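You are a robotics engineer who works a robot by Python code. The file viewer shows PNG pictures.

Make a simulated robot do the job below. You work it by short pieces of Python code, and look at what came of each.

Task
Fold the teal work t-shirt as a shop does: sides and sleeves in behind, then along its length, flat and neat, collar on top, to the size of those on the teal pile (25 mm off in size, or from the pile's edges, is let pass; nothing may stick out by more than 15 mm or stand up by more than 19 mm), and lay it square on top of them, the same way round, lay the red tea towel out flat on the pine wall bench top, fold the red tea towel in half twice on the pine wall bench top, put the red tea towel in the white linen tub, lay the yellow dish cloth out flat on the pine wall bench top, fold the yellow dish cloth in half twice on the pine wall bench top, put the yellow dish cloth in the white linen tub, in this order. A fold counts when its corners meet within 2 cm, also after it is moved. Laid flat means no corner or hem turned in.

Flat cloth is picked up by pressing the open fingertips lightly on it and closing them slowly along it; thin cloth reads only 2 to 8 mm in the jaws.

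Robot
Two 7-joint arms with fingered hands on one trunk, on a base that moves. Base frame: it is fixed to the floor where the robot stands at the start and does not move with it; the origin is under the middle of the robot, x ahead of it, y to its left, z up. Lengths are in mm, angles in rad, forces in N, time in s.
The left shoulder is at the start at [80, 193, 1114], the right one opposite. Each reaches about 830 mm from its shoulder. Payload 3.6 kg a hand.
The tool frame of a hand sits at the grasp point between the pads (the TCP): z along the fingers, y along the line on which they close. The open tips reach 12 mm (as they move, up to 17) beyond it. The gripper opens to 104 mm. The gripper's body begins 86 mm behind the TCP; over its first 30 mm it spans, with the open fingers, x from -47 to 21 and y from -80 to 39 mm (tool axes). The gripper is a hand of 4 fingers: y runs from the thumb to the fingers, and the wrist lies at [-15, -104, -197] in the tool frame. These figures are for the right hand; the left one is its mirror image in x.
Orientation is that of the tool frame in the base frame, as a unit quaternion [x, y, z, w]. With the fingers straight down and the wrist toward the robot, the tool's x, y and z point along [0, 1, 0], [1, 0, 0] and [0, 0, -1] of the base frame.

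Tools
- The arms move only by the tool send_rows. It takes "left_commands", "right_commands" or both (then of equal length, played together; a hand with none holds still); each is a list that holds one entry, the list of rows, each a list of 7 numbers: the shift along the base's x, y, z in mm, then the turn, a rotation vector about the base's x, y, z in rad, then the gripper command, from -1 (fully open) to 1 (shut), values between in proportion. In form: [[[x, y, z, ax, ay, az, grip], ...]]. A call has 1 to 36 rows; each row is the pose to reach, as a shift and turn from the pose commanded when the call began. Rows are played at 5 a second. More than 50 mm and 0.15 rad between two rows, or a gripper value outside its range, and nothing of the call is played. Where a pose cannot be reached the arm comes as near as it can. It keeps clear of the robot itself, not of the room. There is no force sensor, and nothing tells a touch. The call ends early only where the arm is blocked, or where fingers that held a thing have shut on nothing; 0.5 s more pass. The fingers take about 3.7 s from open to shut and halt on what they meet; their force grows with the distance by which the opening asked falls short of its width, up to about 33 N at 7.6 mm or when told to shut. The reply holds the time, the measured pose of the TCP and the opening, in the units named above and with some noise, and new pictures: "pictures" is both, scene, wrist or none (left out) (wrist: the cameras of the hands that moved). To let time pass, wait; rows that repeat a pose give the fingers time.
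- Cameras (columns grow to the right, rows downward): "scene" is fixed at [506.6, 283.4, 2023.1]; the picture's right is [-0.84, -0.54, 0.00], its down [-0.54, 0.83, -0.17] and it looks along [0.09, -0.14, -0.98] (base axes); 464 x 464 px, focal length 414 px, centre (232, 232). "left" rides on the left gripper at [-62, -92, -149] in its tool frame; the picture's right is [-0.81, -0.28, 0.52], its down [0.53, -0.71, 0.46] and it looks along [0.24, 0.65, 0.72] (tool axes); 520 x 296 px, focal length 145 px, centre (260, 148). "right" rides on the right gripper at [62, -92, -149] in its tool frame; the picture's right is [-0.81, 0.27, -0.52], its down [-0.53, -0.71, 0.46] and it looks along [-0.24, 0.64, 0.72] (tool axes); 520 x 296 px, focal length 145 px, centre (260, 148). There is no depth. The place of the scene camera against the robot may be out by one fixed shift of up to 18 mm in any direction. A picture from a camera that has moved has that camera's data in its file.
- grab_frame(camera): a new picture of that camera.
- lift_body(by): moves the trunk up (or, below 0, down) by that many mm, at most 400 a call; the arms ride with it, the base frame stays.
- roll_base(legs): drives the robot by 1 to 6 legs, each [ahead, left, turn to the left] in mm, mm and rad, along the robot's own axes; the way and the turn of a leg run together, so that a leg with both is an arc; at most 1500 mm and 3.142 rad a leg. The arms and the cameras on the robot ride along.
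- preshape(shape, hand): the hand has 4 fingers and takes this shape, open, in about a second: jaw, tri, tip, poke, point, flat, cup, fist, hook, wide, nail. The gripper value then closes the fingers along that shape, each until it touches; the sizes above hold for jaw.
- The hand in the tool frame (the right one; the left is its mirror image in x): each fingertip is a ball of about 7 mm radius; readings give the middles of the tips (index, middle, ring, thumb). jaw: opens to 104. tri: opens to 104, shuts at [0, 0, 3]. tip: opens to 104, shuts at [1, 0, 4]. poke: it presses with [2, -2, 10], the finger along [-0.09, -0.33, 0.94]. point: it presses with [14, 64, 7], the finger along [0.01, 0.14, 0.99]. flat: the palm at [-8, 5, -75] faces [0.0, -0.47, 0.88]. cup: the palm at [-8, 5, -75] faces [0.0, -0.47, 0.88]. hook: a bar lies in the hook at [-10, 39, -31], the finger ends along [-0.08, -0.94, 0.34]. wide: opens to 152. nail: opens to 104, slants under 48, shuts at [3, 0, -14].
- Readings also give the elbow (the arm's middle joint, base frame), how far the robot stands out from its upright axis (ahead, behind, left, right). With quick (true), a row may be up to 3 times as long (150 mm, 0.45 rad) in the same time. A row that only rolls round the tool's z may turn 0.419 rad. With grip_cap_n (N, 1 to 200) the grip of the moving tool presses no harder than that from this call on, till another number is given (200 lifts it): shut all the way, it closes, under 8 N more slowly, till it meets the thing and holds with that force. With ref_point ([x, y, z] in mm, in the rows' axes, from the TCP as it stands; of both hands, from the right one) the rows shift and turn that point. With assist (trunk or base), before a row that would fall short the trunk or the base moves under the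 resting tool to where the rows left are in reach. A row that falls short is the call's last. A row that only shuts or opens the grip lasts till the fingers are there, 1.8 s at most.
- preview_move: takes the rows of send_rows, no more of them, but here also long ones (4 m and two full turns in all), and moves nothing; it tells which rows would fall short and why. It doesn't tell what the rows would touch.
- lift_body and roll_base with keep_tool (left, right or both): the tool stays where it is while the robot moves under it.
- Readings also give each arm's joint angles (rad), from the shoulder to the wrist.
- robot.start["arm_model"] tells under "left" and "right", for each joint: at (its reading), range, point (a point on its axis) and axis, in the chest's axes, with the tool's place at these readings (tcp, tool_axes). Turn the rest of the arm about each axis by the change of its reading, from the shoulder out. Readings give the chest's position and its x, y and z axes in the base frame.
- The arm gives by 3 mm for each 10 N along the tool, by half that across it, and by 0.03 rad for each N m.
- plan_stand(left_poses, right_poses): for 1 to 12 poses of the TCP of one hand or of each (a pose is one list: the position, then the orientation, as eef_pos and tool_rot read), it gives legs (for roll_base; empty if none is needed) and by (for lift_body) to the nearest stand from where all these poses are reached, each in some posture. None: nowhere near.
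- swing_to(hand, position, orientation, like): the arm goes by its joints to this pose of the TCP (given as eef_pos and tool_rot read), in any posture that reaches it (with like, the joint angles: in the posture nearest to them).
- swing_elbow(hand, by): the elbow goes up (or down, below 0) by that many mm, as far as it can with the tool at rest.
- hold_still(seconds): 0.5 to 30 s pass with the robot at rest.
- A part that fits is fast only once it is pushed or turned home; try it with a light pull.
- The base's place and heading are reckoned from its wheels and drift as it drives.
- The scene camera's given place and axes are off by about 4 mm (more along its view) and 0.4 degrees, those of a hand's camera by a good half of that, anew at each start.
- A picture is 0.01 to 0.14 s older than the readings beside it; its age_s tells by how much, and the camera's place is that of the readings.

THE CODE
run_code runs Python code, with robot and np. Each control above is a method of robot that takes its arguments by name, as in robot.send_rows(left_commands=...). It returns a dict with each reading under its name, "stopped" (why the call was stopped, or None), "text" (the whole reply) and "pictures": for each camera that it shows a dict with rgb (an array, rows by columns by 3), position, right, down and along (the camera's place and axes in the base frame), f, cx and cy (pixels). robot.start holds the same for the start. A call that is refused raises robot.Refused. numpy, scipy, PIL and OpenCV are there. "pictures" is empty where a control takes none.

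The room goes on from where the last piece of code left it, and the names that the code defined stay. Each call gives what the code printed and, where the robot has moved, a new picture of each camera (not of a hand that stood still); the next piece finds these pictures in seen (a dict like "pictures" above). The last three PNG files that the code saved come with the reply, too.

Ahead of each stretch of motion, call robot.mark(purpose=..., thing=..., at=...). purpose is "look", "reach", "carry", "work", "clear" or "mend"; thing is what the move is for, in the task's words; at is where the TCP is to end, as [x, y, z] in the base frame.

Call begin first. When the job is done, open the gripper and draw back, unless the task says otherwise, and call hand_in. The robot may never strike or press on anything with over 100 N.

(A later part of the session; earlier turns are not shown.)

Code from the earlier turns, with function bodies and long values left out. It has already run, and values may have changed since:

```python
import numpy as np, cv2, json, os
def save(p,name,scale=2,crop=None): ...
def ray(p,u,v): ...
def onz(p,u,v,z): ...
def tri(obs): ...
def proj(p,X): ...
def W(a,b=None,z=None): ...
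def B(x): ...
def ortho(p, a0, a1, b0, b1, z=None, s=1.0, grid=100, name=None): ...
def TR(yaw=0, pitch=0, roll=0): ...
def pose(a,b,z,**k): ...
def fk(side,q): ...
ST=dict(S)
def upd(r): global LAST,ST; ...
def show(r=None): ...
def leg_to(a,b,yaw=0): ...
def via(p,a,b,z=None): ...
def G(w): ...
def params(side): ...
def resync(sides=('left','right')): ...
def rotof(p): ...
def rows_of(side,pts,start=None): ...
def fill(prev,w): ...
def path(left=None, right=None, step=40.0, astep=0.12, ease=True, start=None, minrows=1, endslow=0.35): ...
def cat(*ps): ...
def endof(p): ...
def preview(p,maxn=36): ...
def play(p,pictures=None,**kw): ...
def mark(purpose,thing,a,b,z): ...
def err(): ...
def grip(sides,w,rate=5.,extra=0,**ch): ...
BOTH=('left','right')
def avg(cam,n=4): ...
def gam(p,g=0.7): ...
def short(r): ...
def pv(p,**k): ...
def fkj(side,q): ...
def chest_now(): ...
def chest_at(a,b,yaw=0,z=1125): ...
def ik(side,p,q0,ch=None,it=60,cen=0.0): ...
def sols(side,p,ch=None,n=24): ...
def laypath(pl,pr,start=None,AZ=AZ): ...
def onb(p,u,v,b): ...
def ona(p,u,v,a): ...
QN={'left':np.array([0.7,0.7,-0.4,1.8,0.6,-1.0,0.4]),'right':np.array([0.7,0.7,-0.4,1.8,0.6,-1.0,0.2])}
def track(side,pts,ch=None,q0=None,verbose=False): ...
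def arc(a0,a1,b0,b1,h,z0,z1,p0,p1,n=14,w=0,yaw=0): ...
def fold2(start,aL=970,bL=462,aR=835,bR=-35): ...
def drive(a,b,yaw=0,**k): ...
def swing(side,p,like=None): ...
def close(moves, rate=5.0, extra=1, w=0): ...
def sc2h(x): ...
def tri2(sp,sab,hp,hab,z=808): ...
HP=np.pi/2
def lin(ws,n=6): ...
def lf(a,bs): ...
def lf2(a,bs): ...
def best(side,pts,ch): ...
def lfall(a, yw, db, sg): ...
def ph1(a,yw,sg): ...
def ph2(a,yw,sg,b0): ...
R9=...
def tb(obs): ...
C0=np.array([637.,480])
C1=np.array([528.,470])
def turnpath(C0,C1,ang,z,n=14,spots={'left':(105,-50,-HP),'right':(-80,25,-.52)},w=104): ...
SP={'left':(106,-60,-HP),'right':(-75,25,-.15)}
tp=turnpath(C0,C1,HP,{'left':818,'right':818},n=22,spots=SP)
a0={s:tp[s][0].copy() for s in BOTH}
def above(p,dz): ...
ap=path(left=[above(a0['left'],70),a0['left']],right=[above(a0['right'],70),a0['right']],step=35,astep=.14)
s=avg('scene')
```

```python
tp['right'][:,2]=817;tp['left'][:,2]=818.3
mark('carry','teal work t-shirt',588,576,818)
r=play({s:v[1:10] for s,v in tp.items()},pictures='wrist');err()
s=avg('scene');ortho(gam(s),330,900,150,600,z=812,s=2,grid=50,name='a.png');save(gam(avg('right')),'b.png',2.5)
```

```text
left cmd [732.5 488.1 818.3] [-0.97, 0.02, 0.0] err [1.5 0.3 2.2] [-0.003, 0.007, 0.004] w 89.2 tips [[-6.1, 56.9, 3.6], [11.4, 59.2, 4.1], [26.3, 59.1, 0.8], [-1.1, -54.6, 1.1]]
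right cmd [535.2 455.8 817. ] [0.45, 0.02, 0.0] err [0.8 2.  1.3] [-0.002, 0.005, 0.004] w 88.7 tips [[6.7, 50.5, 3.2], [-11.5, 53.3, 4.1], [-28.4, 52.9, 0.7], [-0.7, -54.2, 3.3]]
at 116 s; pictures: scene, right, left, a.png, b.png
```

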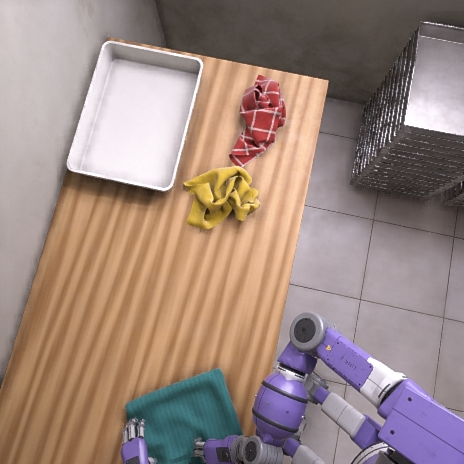

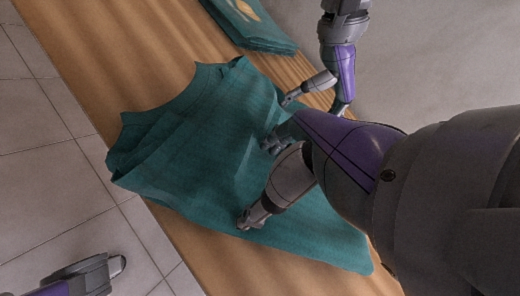

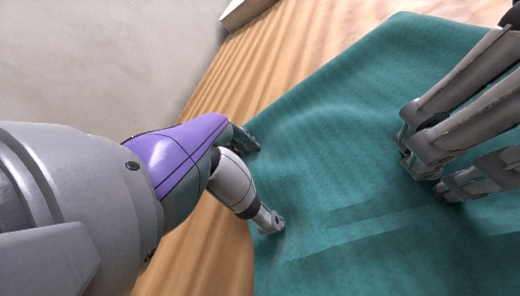

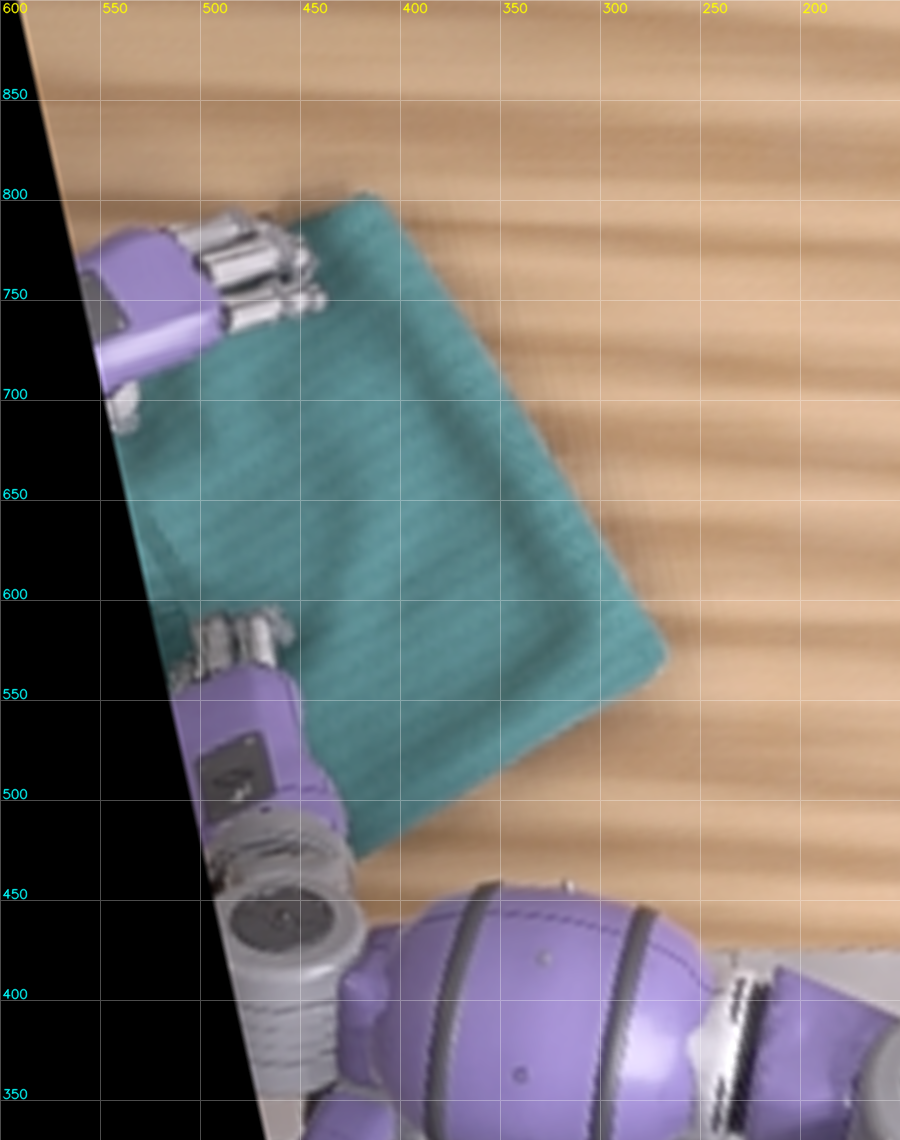

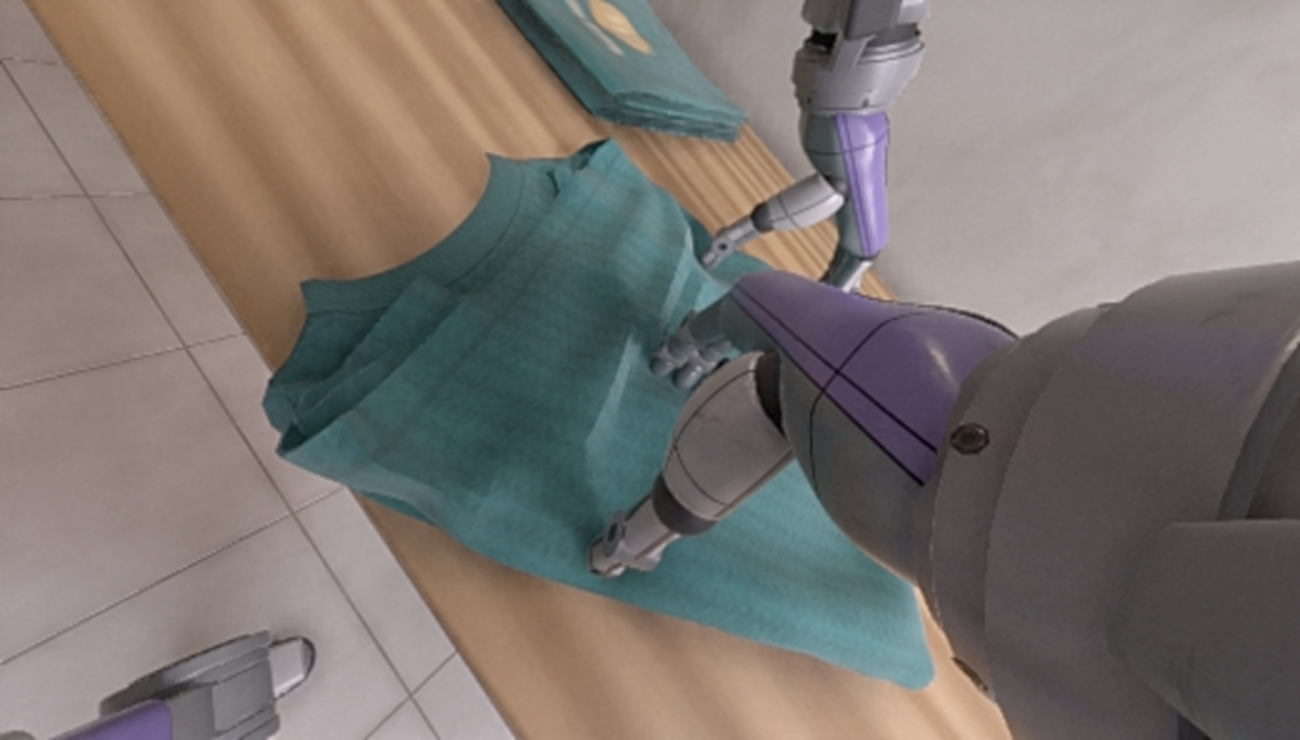

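```python
p={s:v[10:] for s,v in tp.items()};print(pv(p))
r=play(p,pictures='wrist');err();show()
s=avg('scene');Lb=avg('left');Rb=avg('right');ortho(gam(s),330,900,150,600,z=812,s=2,grid=50,name='a.png');save(gam(Rb),'b.png',2.5);save(gam(Lb),'c.png',2.5)
```

```text
13 rows: every row is in reach
left cmd [588.  576.  818.3] [0.0, 0.02, 0.0] err [0.6 1.2 1.8] [-0.005, 0.004, -0.006] w 89.2 tips [[-6.5, 51.1, 4.2], [11.4, 59.2, 4.1], [26.3, 59.1, 0.8], [-2.4, -53.6, 0.5]]
right cmd [503. 395. 817.] [1.42, 0.02, 0.0] err [0.5 1.3 0.9] [-0.002, 0.009, -0.002] w 81.1 tips [[6.3, 47.3, 4.4], [-11.0, 49.2, 4.0], [-27.5, 42.5, -0.1], [-0.1, -48.4, 2.7]]
left abz [588.6 577.2 820.1] w 89.2 y [1.0, -0.01, 0.02] z [0.02, -0.01, -1.0] q [-0.2, 0.72, -0.14, 2.39, -0.05, -1.24, 1.02] elb [ 299.2  819.1 1025. ]
right abz [503.5 396.3 817.9] w 81.1 y [0.15, 0.99, 0.02] z [0.01, 0.02, -1.0] q [1.73, 0.35, -2.15, 1.92, 1.17, -0.39, -0.08] elb [ 430.8   51.3 1166. ]
base ab [209.8 428.1] head -0.363 chest [ 237.3  420.4 1248.8] travel [-468.0, 68.0] t 123.3 stopped None
at 124 s; pictures: scene, right, left, a.png, b.png, c.png
```

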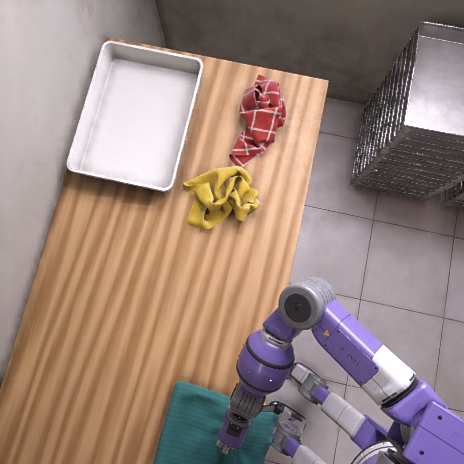

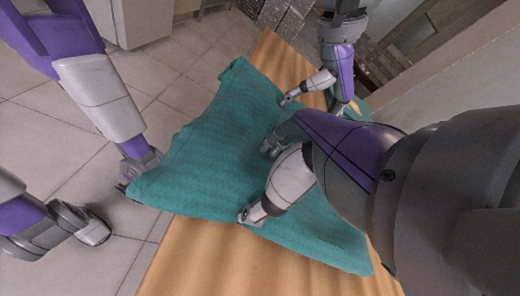

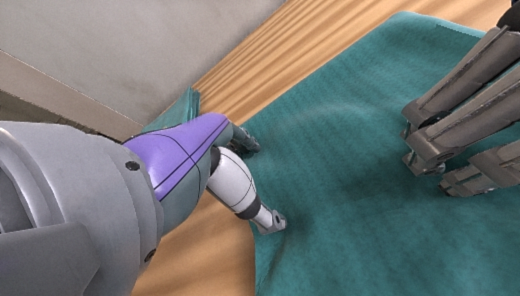

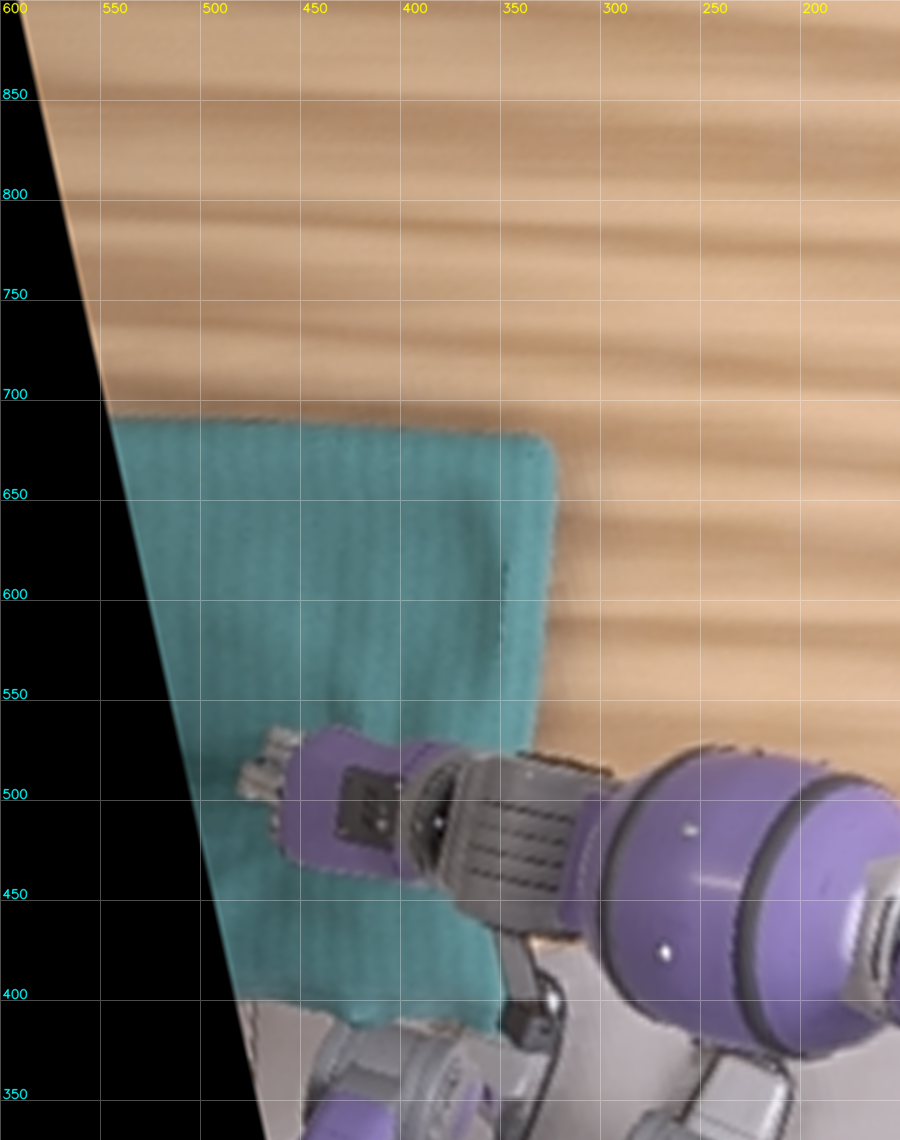

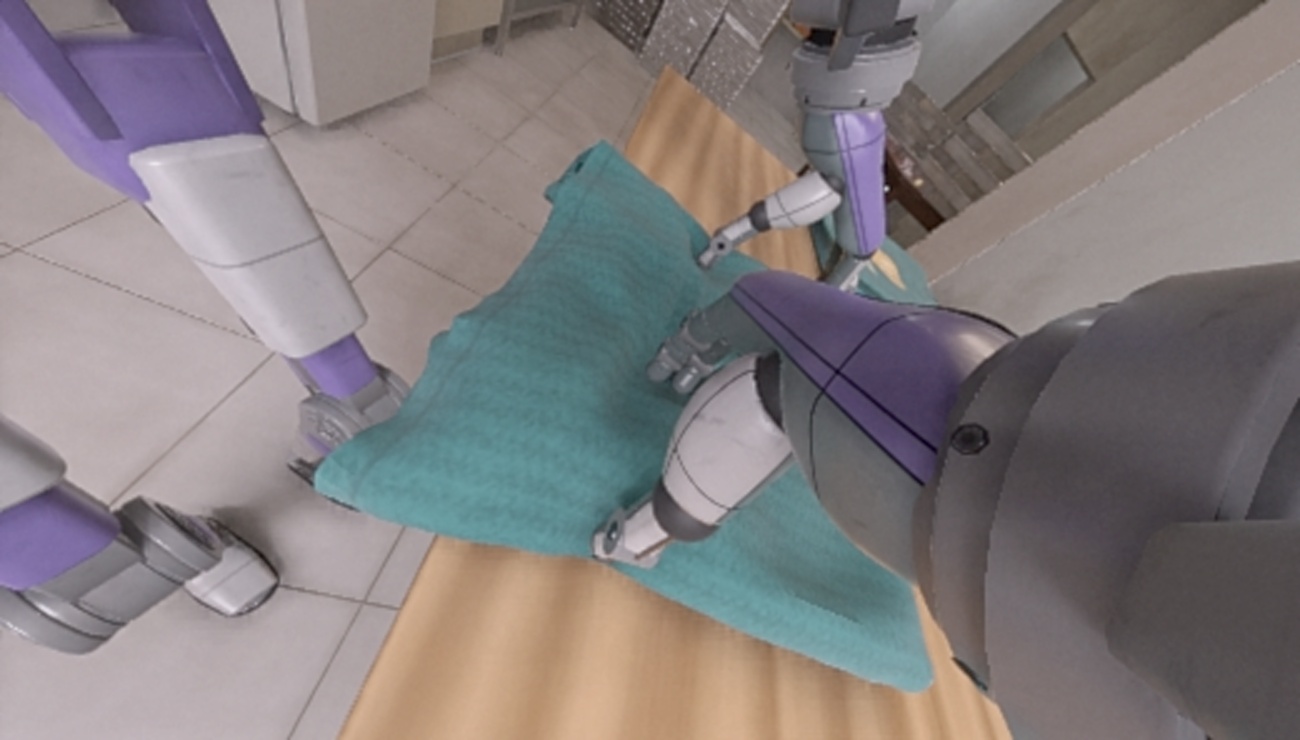

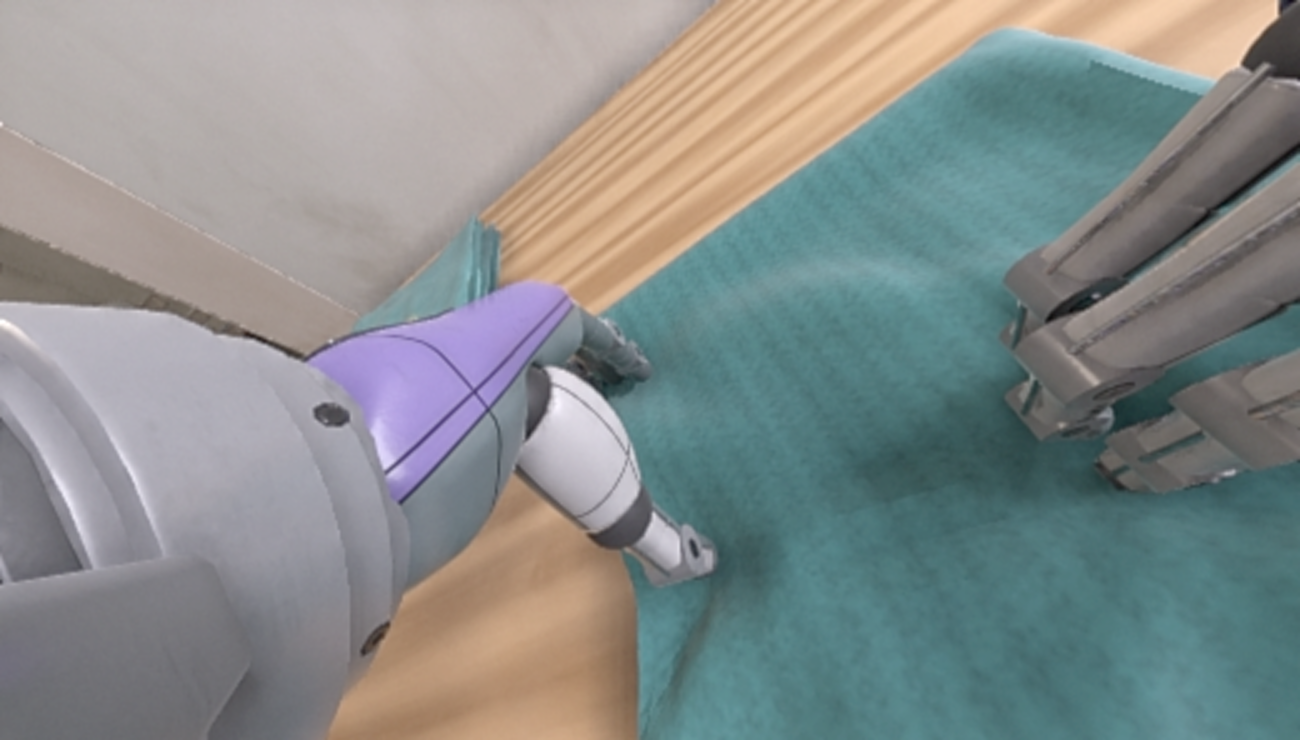

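```python
for z in (802,815):
    ortho(gam(Rb),330,720,280,680,z=z,s=2.4,grid=50,name='a.png' if z==802 else 'b.png')
print(B(Rb['position']))
```

```text
[427.4 310.1 964.5]
at 124 s; pictures: a.png, b.png
```

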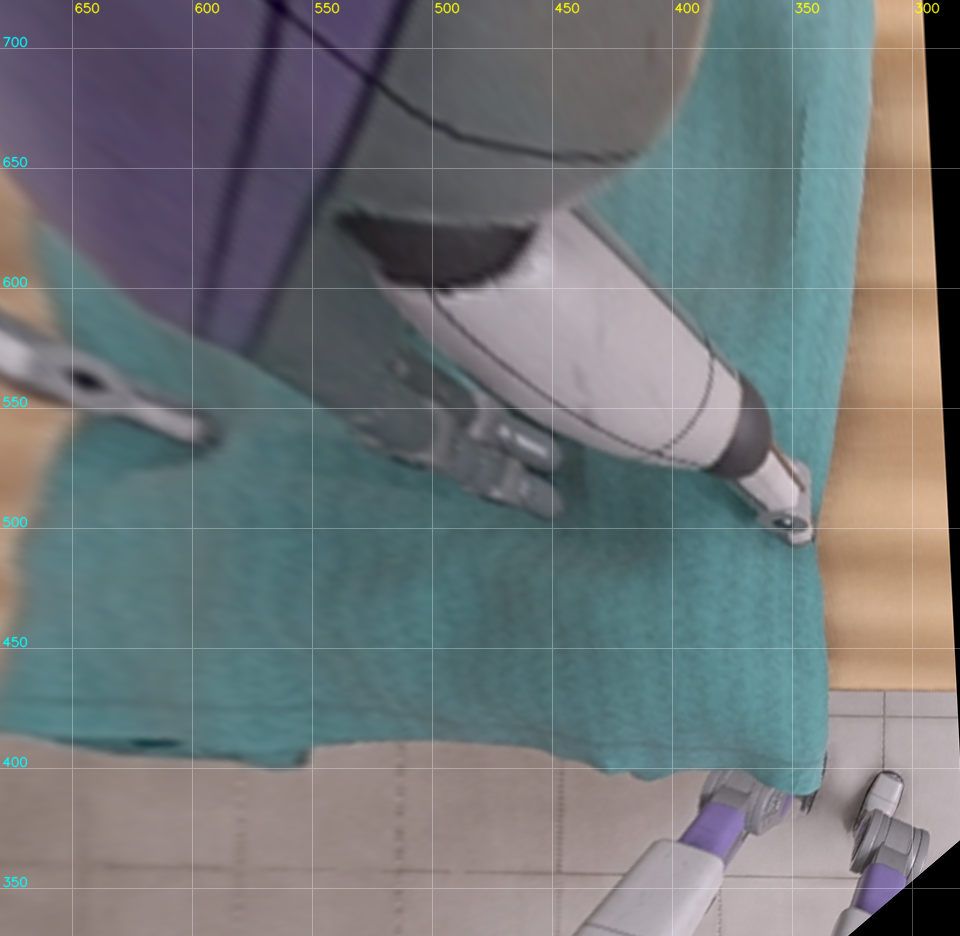

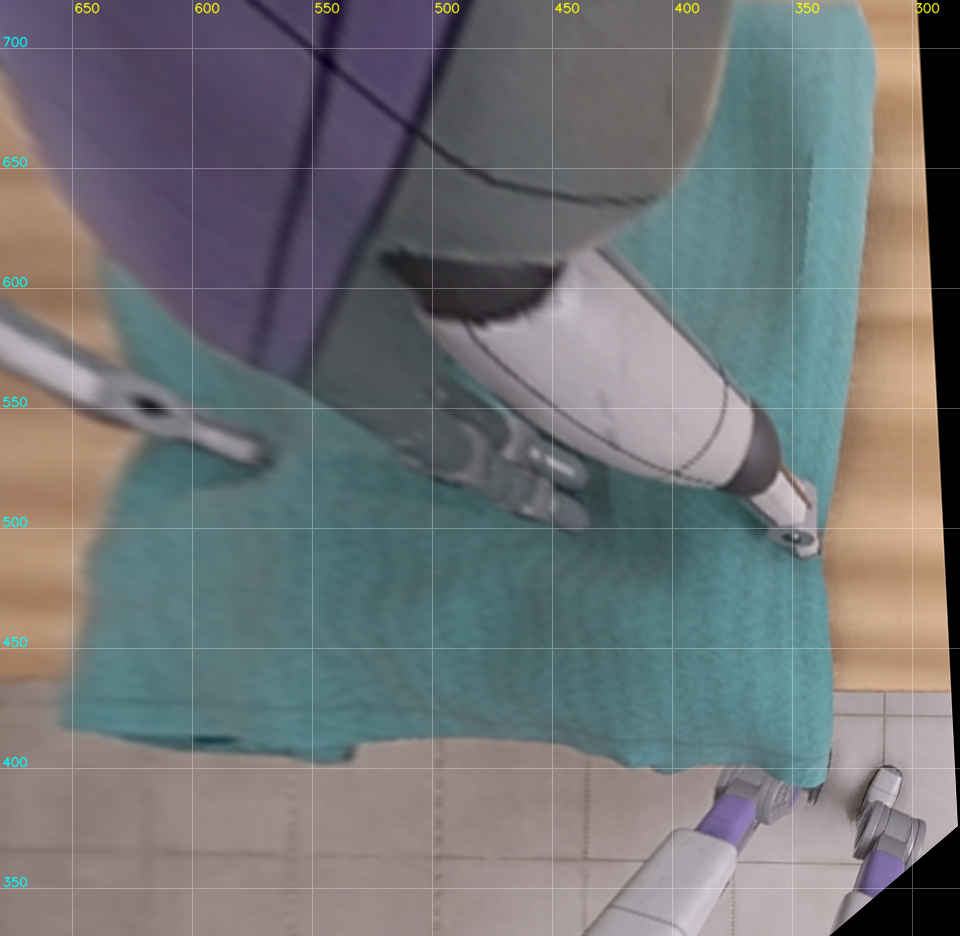

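```python
p=path(left=[(563,582,818.3,.08)],right=[(492,395,817,1.50)],step=8)
p2=path(left=[(563,590,838,.05,.05),(580,680,880,-.1,.3)],right=[(492,395,840),(480,330,900,1.1,.2)],step=30,start=endof(p))
t=pv(cat(p,p2));print(t)
if 'every row' in t:
    r=play(p,pictures='wrist');Rb=avg('right')
    ortho(gam(Rb),330,720,280,680,z=815,s=2.4,grid=50,name='a.png')
```

```text
12 rows: left hand would fall short: row 7, 8, 9, 10 (row 7: joint 4 at its end (1 is at the shoulder); short by 6.0 mm and 0.017 rad; another posture of the arm reaches the last pose; with assist the robot looks for a place from which the
at 126 s; pictures: scene
```

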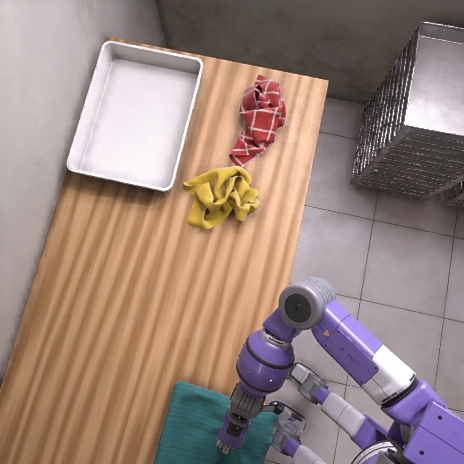

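```python
p2=path(left=[(565,586,836,.05,.05,-.12),(585,620,865,0,.2,-.35),(600,690,900,0,.4,-.4)],right=[(492,395,838),(490,370,868,1.3,.1),(490,320,900,.9,.3)],step=30,start=endof(p))
t=pv(cat(p,p2));print(t)
if 'every row' in t:
    r=play(p,pictures='wrist');Rb=avg('right')
    ortho(gam(Rb),330,720,280,680,z=815,s=2.4,grid=50,name='a.png')
```

```text
14 rows: every row is in reach
at 130 s; pictures: scene, right, left, a.png
```

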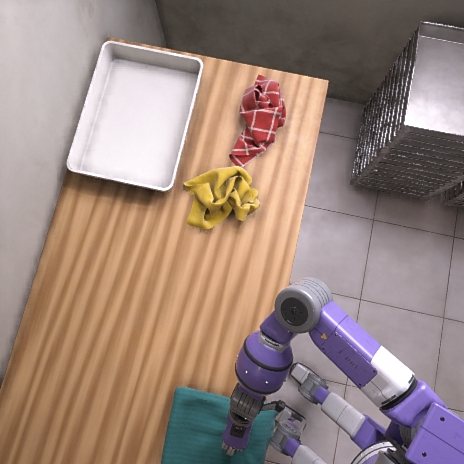

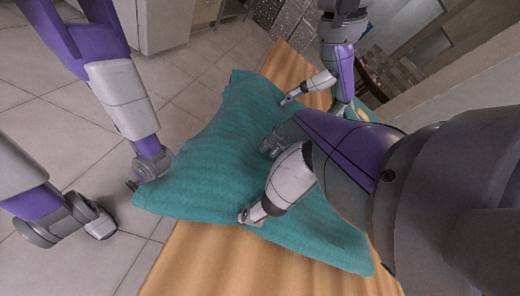

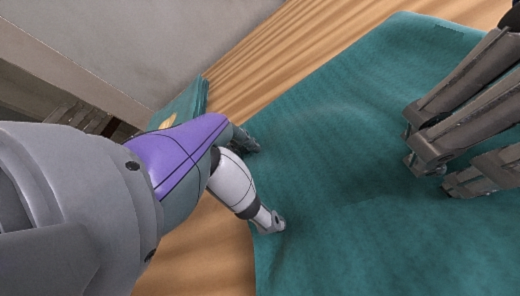

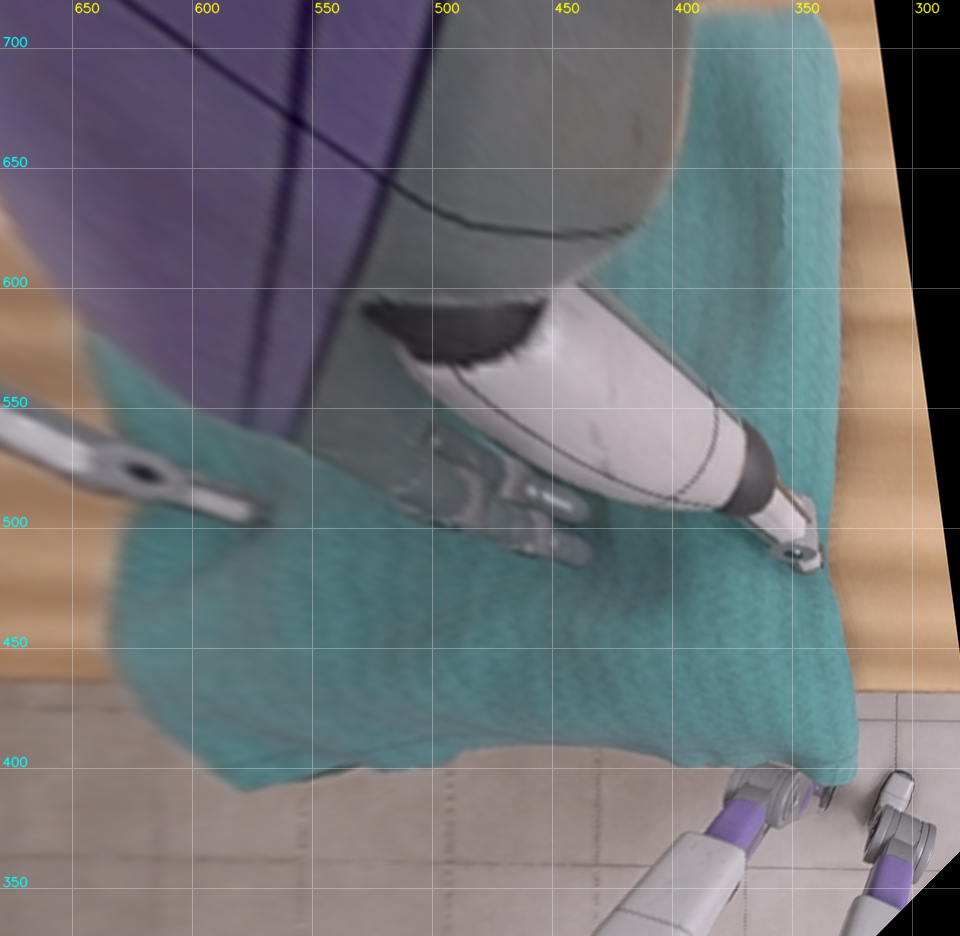

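```python
mark('clear','teal work t-shirt',600,690,900)
r=play(p2,pictures='wrist');show()
ortho(R9,-1200,600,-600,2000,z=0,s=.45,grid=200,name='a.png');ortho(Rb,-1200,600,-600,2000,z=0,s=.45,grid=200,name='b.png')
```

```text
left abz [600.  690.7 900. ] w 95.4 y [0.92, -0.0, 0.39] z [0.36, -0.39, -0.85] q [-0.93, 0.67, 0.61, 2.26, 0.09, -0.08, 1.2] elb [ 191.5  865.1 1153. ]
right abz [490.2 321.4 899.8] w 88.9 y [0.59, 0.75, 0.3] z [0.18, 0.24, -0.95] q [1.38, 0.97, -1.73, 2.34, 0.53, -0.46, 0.46] elb [ 258.5  -51.5 1132. ]
base ab [209.8 428.1] head -0.363 chest [ 237.7  420.4 1248.2] travel [-468.0, 68.0] t 133.2 stopped None
at 133 s; pictures: scene, right, left, a.png, b.png
```

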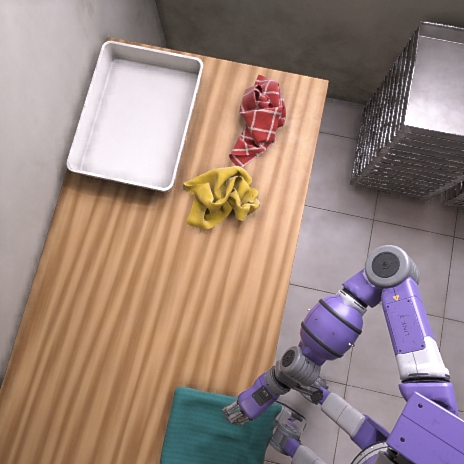

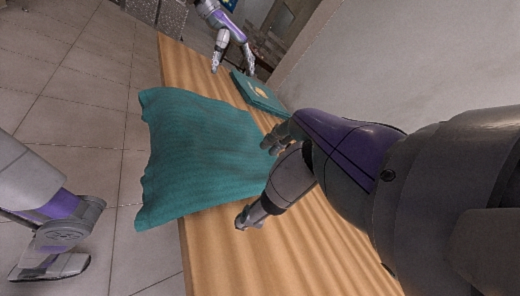

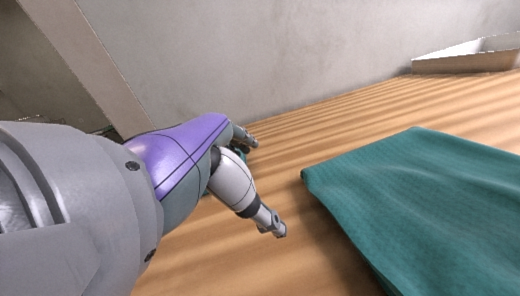

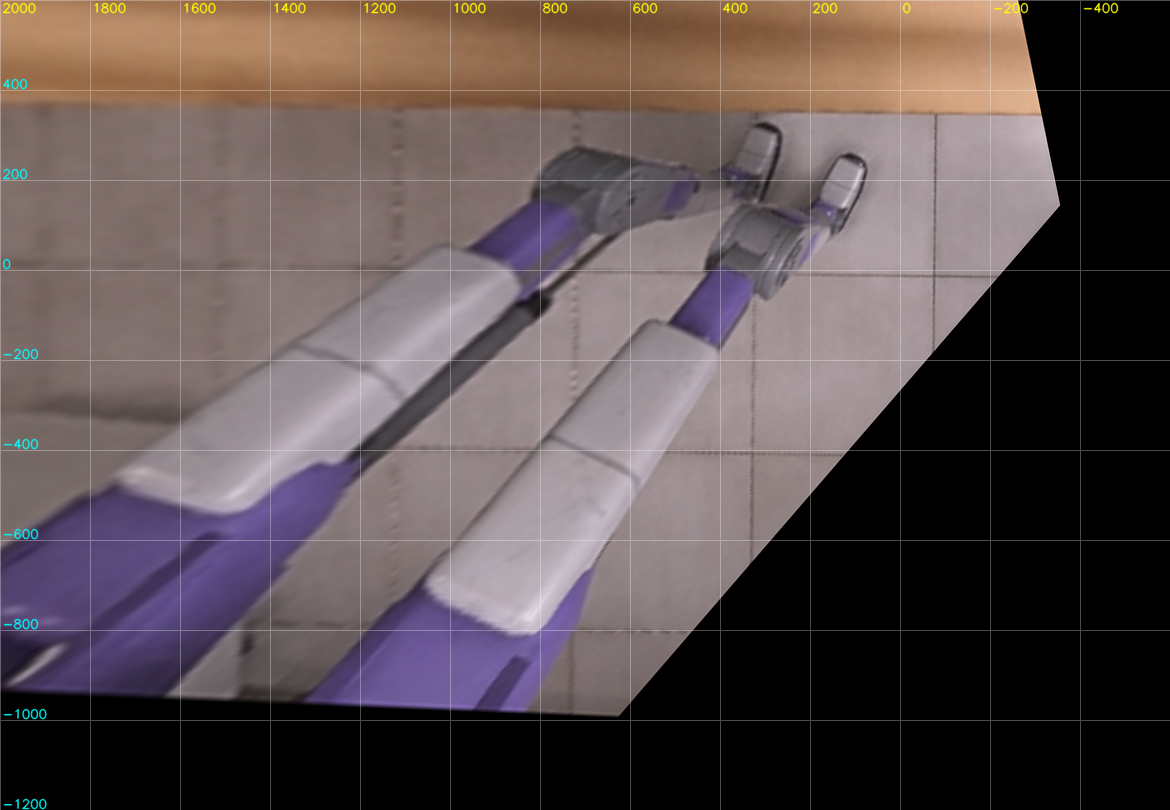

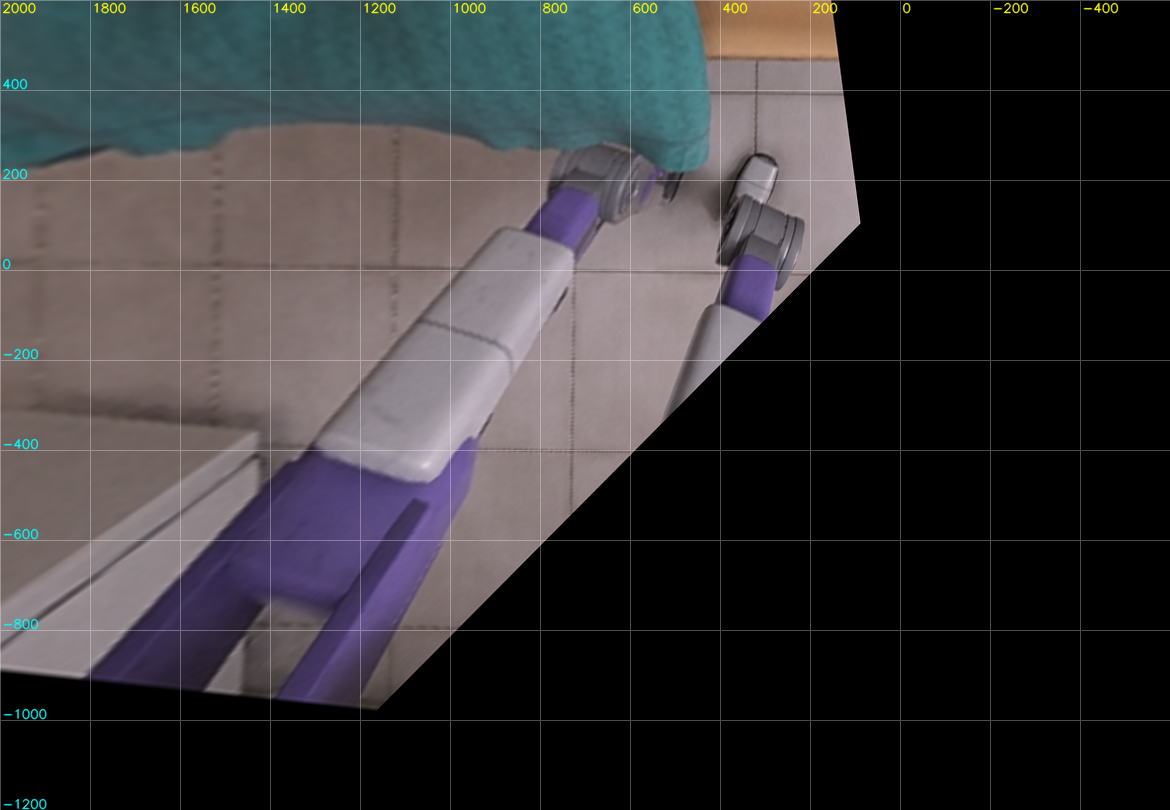

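```python
def pick(b): return lin([(330,b,810,0,1.57,0),(420,b,808,0,1.57,0),(430,b,900,0,1.35,0),(520,b,1050,0,1.0,0),(580,b,1190,0,.7,0)],2)
for a0,zc in [(-20,1247),(-20,1170),(-60,1170),(20,1170),(-20,1125),(-60,1125)]:
    c=chest_at(a0,475,0,zc);print(a0,zc,track('left',pick(593),c),track('right',pick(357),c))
def lay(b,pe): return lin([(740,b,1150,0,.6,0),(830,b,1070,0,.4,0),(950,b,940,0,.15,0),(1020,b,850,0,pe,0),(1080,b,850,0,pe+.3,0)],2)
for a0,zc in [(300,1170),(330,1170),(300,1125),(330,1125)]:
    c=chest_at(a0,858,0,zc);print(a0,zc,track('left',lay(976,0),c),track('right',lay(740,0),c))
```

```text
-20 1247 (0.0, (0.04, 6, 2), [0.07, 0.07, -0.35, 1.07, 0.26, 1.49, -0.27], [1.08, 0.13, -0.29, 2.11, -0.07, -1.48, 0.32]) (0.0, (0.04, 6, 2), [0.08, 0.08, -0.38, 1.06, 0.28, 1.5, -0.29], [1.08, 0.13, -0.29, 2.11, -0.07, -1.48, 0.32])
-20 1170 (0.0, (0.07, 5, 2), [-0.03, 0.16, -0.38, 1.57, 0.31, 1.25, -0.39], [1.45, 0.16, -0.32, 2.11, 0.03, -1.7, 0.36]) (0.0, (0.07, 5, 2), [-0.02, 0.18, -0.39, 1.57, 0.33, 1.25, -0.41], [1.45, 0.16, -0.32, 2.11, 0.03, -1.7, 0.36])
-60 1170 (0.0, (0.05, 5, 2), [0.07, 0.14, -0.36, 1.52, 0.31, 1.19, -0.38], [1.49, 0.18, -0.34, 1.96, 0.05, -1.58, 0.38]) (0.0, (0.05, 5, 2), [0.08, 0.16, -0.38, 1.52, 0.34, 1.2, -0.4], [1.49, 0.18, -0.34, 1.96, 0.05, -1.58, 0.38])
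20 1170 (16.6, (0.0, 6, 4), [-0.12, 0.18, -0.4, 1.6, 0.3, 1.32, -0.41], [1.42, 0.12, -0.3, 2.26, -0.01, -1.83, 0.32]) (16.6, (0.0, 6, 4), [-0.11, 0.2, -0.41, 1.6, 0.31, 1.32, -0.42], [1.42, 0.12, -0.3, 2.26, -0.01, -1.83, 0.32])
-20 1125 (0.0, (0.02, 5, 2), [-0.06, 0.19, -0.37, 1.8, 0.31, 1.13, -0.44], [1.67, 0.17, -0.33, 2.08, 0.09, -1.81, 0.38]) (0.0, (0.01, 5, 2), [-0.06, 0.21, -0.38, 1.8, 0.33, 1.14, -0.46], [1.67, 0.17, -0.33, 2.08, 0.09, -1.81, 0.38])
-60 1125 (0.0, (0.02, 5, 2), [0.04, 0.16, -0.35, 1.76, 0.32, 1.06, -0.42], [1.7, 0.19, -0.36, 1.93, 0.11, -1.67, 0.4]) (0.0, (0.02, 5, 2), [0.05, 0.18, -0.36, 1.76, 0.35, 1.07, -0.45], [1.7, 0.19, -0.35, 1.93, 0.11, -1.67, 0.4])
300 1170 (59.3, (0.0, 0, 4), [2.12, 0.87, -1.13, 2.51, 0.75, -1.88, 1.48], [1.59, 0.23, -1.02, 0.81, 0.38, -0.73, 0.73]) (59.6, (0.0, 0, 4), [2.12, 0.86, -1.13, 2.51, 0.74, -1.89, 1.48], [1.59, 0.23, -1.02, 0.81, 0.38, -0.73, 0.73])
330 1170 (97.3, (0.0, 0, 4), [2.24, 0.88, -1.18, 2.51, 0.86, -1.93, 1.6], [1.52, 0.34, -1.04, 1.07, 0.33, -0.85, 0.83]) (97.6, (0.0, 0, 4), [2.24, 0.89, -1.17, 2.51, 0.86, -1.93, 1.6], [1.52, 0.34, -1.04, 1.07, 0.33, -0.85, 0.83])
300 1125 (30.7, (0.0, 0, 4), [2.38, 0.85, -1.1, 2.51, 0.95, -1.89, 1.48], [1.69, 0.31, -1.03, 1.0, 0.42, -0.88, 0.75]) (31.0, (0.0, 0, 4), [2.38, 0.85, -1.1, 2.51, 0.95, -1.89, 1.48], [1.69, 0.31, -1.03, 1.01, 0.42, -0.88, 0.75])
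330 1125 (60.5, (0.0, 0, 4), [2.48, 0.85, -1.1, 2.51, 1.08, -1.92, 1.58], [1.64, 0.4, -1.05, 1.22, 0.39, -0.97, 0.84]) (60.8, (0.0, 0, 4), [2.48, 0.86, -1.1, 2.51, 1.08, -1.92, 1.58], [1.64, 0.4, -1.05, 1.22, 0.39, -0.97, 0.84])
at 133 s; pictures: none, as the robot has not moved
```

```python
def lay(b,p0,pe): return lin([(735,b,1140,0,p0,0),(830,b,1065,0,(p0*2+pe)/3,0),(950,b,935,0,(p0+2*pe)/3,0),(1020,b,850,0,pe,0),(1085,b,852,0,pe+.3,0)],2)
for a0,zc in [(220,1170),(250,1170),(250,1210),(280,1210),(280,1247),(310,1247),(220,1125)]:
    c=chest_at(a0,858,0,zc)
    for p0,pe in[(.5,.3),(.8,.3),(.3,.15)]: print(a0,zc,p0,pe,track('left',lay(976,p0,pe),c))
```

```text
220 1170 0.5 0.3 (31.3, (0.15, 0, 4), [1.96, 0.8, -1.05, 2.36, 0.68, -1.73, 1.25], [1.71, 0.17, -1.53, 0.54, -0.0, -0.38, 1.53])
220 1170 0.8 0.3 (36.2, (0.0, 0, 4), [1.33, 0.52, -0.59, 2.51, 0.03, -1.74, 0.77], [1.63, 0.14, -1.2, 0.52, -0.01, -0.36, 1.19])
220 1170 0.3 0.15 (53.9, (0.16, 8, 4), [2.14, 0.8, -1.15, 2.21, 0.96, -1.7, 1.24], [1.81, 0.0, -2.35, 0.2, 1.24, -0.18, 1.13])
250 1170 0.5 0.3 (4.2, (0.05, 0, 4), [2.04, 0.84, -1.1, 2.46, 0.75, -1.78, 1.34], [1.63, -0.08, -0.29, 0.17, -0.8, -0.14, 1.07])
250 1170 0.8 0.3 (49.1, (0.0, 0, 4), [1.32, 0.5, -0.59, 2.51, 0.01, -1.85, 0.76], [1.6, -0.07, -0.26, 0.23, -0.64, -0.16, 0.89])
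250 1170 0.3 0.15 (29.8, (0.0, 8, 4), [2.19, 0.83, -1.17, 2.31, 1.02, -1.73, 1.33], [1.76, -0.1, -1.53, 0.03, 0.88, -0.16, 0.66])
250 1210 0.5 0.3 (94.0, (0.04, 0, 4), [1.74, 0.82, -1.03, 2.48, 0.56, -1.78, 1.27], [1.42, -0.04, -0.76, 0.36, 0.03, -0.18, 0.7])
250 1210 0.8 0.3 (92.4, (0.0, 0, 4), [0.98, 0.39, -0.5, 2.51, -0.16, -1.67, 0.59], [1.49, -0.08, -0.54, 0.18, -0.32, -0.09, 0.82])
250 1210 0.3 0.15 (50.6, (0.0, 8, 4), [1.99, 0.84, -1.19, 2.34, 0.89, -1.7, 1.33], [1.65, -0.12, -2.41, 0.03, 0.61, -0.02, 1.83])
280 1210 0.5 0.3 (28.4, (0.0, 0, 4), [1.83, 0.85, -1.1, 2.51, 0.62, -1.83, 1.38], [1.45, 0.0, -0.7, 0.33, -0.73, -0.21, 1.4])
280 1210 0.8 0.3 (96.1, (0.0, 0, 4), [0.9, 0.32, -0.48, 2.51, -0.23, -1.74, 0.49], [1.43, -0.02, -0.52, 0.33, -0.8, -0.19, 1.29])
280 1210 0.3 0.15 (5.2, (0.07, 0, 4), [2.06, 0.87, -1.22, 2.44, 0.94, -1.74, 1.42], [1.58, 0.06, -1.35, 0.35, 0.2, -0.31, 1.16])
280 1247 0.5 0.3 (112.5, (0.0, 0, 4), [1.41, 0.77, -0.91, 2.51, 0.37, -1.85, 1.19], [1.29, -0.01, -0.85, 0.37, -0.22, -0.17, 1.03])
280 1247 0.8 0.3 (78.1, (0.0, 0, 4), [0.66, 0.33, -0.47, 2.51, -0.3, -1.52, 0.5], [1.34, -0.06, -0.38, 0.25, -1.3, -0.12, 1.65])
280 1247 0.3 0.15 (49.1, (0.0, 7, 4), [1.82, 0.87, -1.2, 2.46, 0.78, -1.73, 1.39], [1.67, 0.05, -2.46, 0.43, 0.0, -0.27, 2.5])
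310 1247 0.5 0.3 (74.5, (0.0, 0, 4), [1.45, 0.8, -0.95, 2.51, 0.4, -1.94, 1.27], [1.28, 0.01, -0.6, 0.41, -0.96, -0.22, 1.53])
310 1247 0.8 0.3 (137.5, (0.0, 0, 4), [0.54, 0.28, -0.46, 2.51, -0.37, -1.54, 0.41], [1.26, -0.02, -0.4, 0.41, -1.05, -0.18, 1.41])
310 1247 0.3 0.15 (19.5, (0.0, 0, 4), [1.89, 0.89, -1.25, 2.51, 0.83, -1.77, 1.49], [1.41, 0.01, -0.91, 0.28, -0.14, -0.25, 1.05])
220 1125 0.5 0.3 (125.2, (0.04, 8, 4), [2.21, 0.8, -1.06, 2.32, 0.84, -1.76, 1.25], [1.83, -0.07, -0.83, 0.08, -0.17, -0.16, 0.99])
220 1125 0.8 0.3 (126.6, (0.01, 0, 4), [1.75, 0.67, -0.76, 2.51, 0.28, -1.83, 1.01], [1.83, -0.07, -0.72, 0.08, -0.25, -0.15, 0.97])
220 1125 0.3 0.15 (32.0, (0.24, 8, 4), [2.33, 0.77, -1.12, 2.16, 1.08, -1.75, 1.22], [1.92, 0.03, -2.02, 0.27, 0.99, -0.28, 1.07])
at 133 s; pictures: none, as the robot has not moved
```

```python
mark('reach','teal work t-shirt',420,593,808)
r=drive(-20,475,0);show()
pL=(320,595,815,0,1.5,0,96);pR=(320,355,815,0,1.5,0,96)
p=path(left=[pL],right=[pR],step=40,astep=.14);print(pv(p))
for s in BOTH: print(track(s,p[s],None,ST[s+'_joint angles']))
```

```text
left abz [256.  855.4 899.8] w 95.4 y [0.86, 0.32, 0.39] z [0.47, -0.24, -0.85] q [-0.92, 0.67, 0.6, 2.26, 0.09, -0.07, 1.19] elb [-187.9  876.6 1152. ]
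right abz [280.8 471.5 899.9] w 88.9 y [0.29, 0.91, 0.3] z [0.09, 0.28, -0.95] q [1.38, 0.97, -1.73, 2.34, 0.53, -0.46, 0.46] elb [ 193.1   41.6 1132. ]
base ab [-19.5 478. ] head -0.008 chest [   9.4  476.9 1248.2] travel [-468.0, 68.0] t 135.4 stopped None
15 rows: every row is in reach
(0.0, (0.25, 1, 4), [-0.86, 0.6, 0.56, 2.26, 0.29, -0.07, 0.89], [0.03, 0.18, -0.51, 1.21, 0.45, 1.41, -0.4])
(0.0, (0.17, 0, 4), [0.89, 0.99, -1.24, 2.34, 0.69, -0.54, 0.12], [0.03, 0.19, -0.51, 1.21, 0.45, 1.4, -0.39])
at 136 s; pictures: scene, right, left
```

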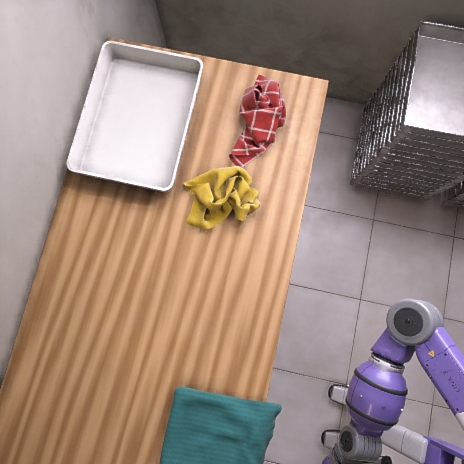

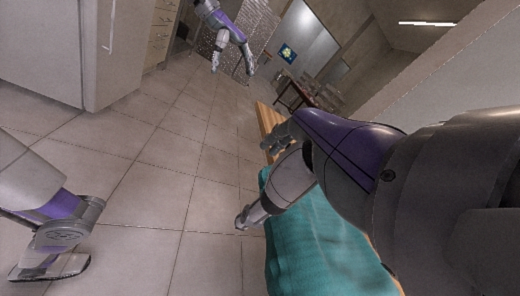

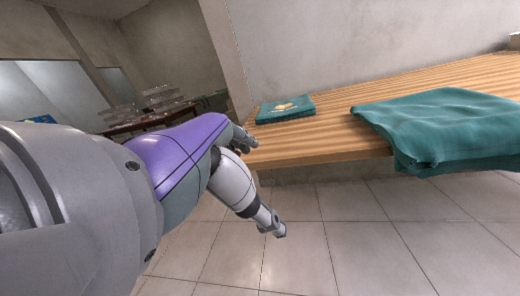

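```python
Lc=avg('left');save(gam(Lc),'a.png',7,(330,60,520,200))
r=play(p,pictures='wrist');show()
Ld=avg('left');Rd=avg('right');save(gam(Ld),'b.png',2.5);save(gam(Rd),'c.png',2.5)
```

```text
left abz [320.2 595.1 815.4] w 94.4 y [0.07, 0.0, 1.0] z [1.0, -0.0, -0.07] q [0.0, 0.13, -0.42, 1.22, 0.36, 1.38, -0.35] elb [-55.8 699.7 941. ]
right abz [320.5 355.1 815.3] w 94.4 y [0.07, 0.0, 1.0] z [1.0, -0.0, -0.07] q [-0.02, 0.07, -0.3, 1.21, 0.22, 1.36, -0.26] elb [-63.8 273.1 942. ]
base ab [-19.9 478. ] head -0.008 chest [   9.5  477.1 1248.4] travel [-468.0, 68.0] t 143.1 stopped None
at 143 s; pictures: scene, right, left, a.png, b.png, c.png
```

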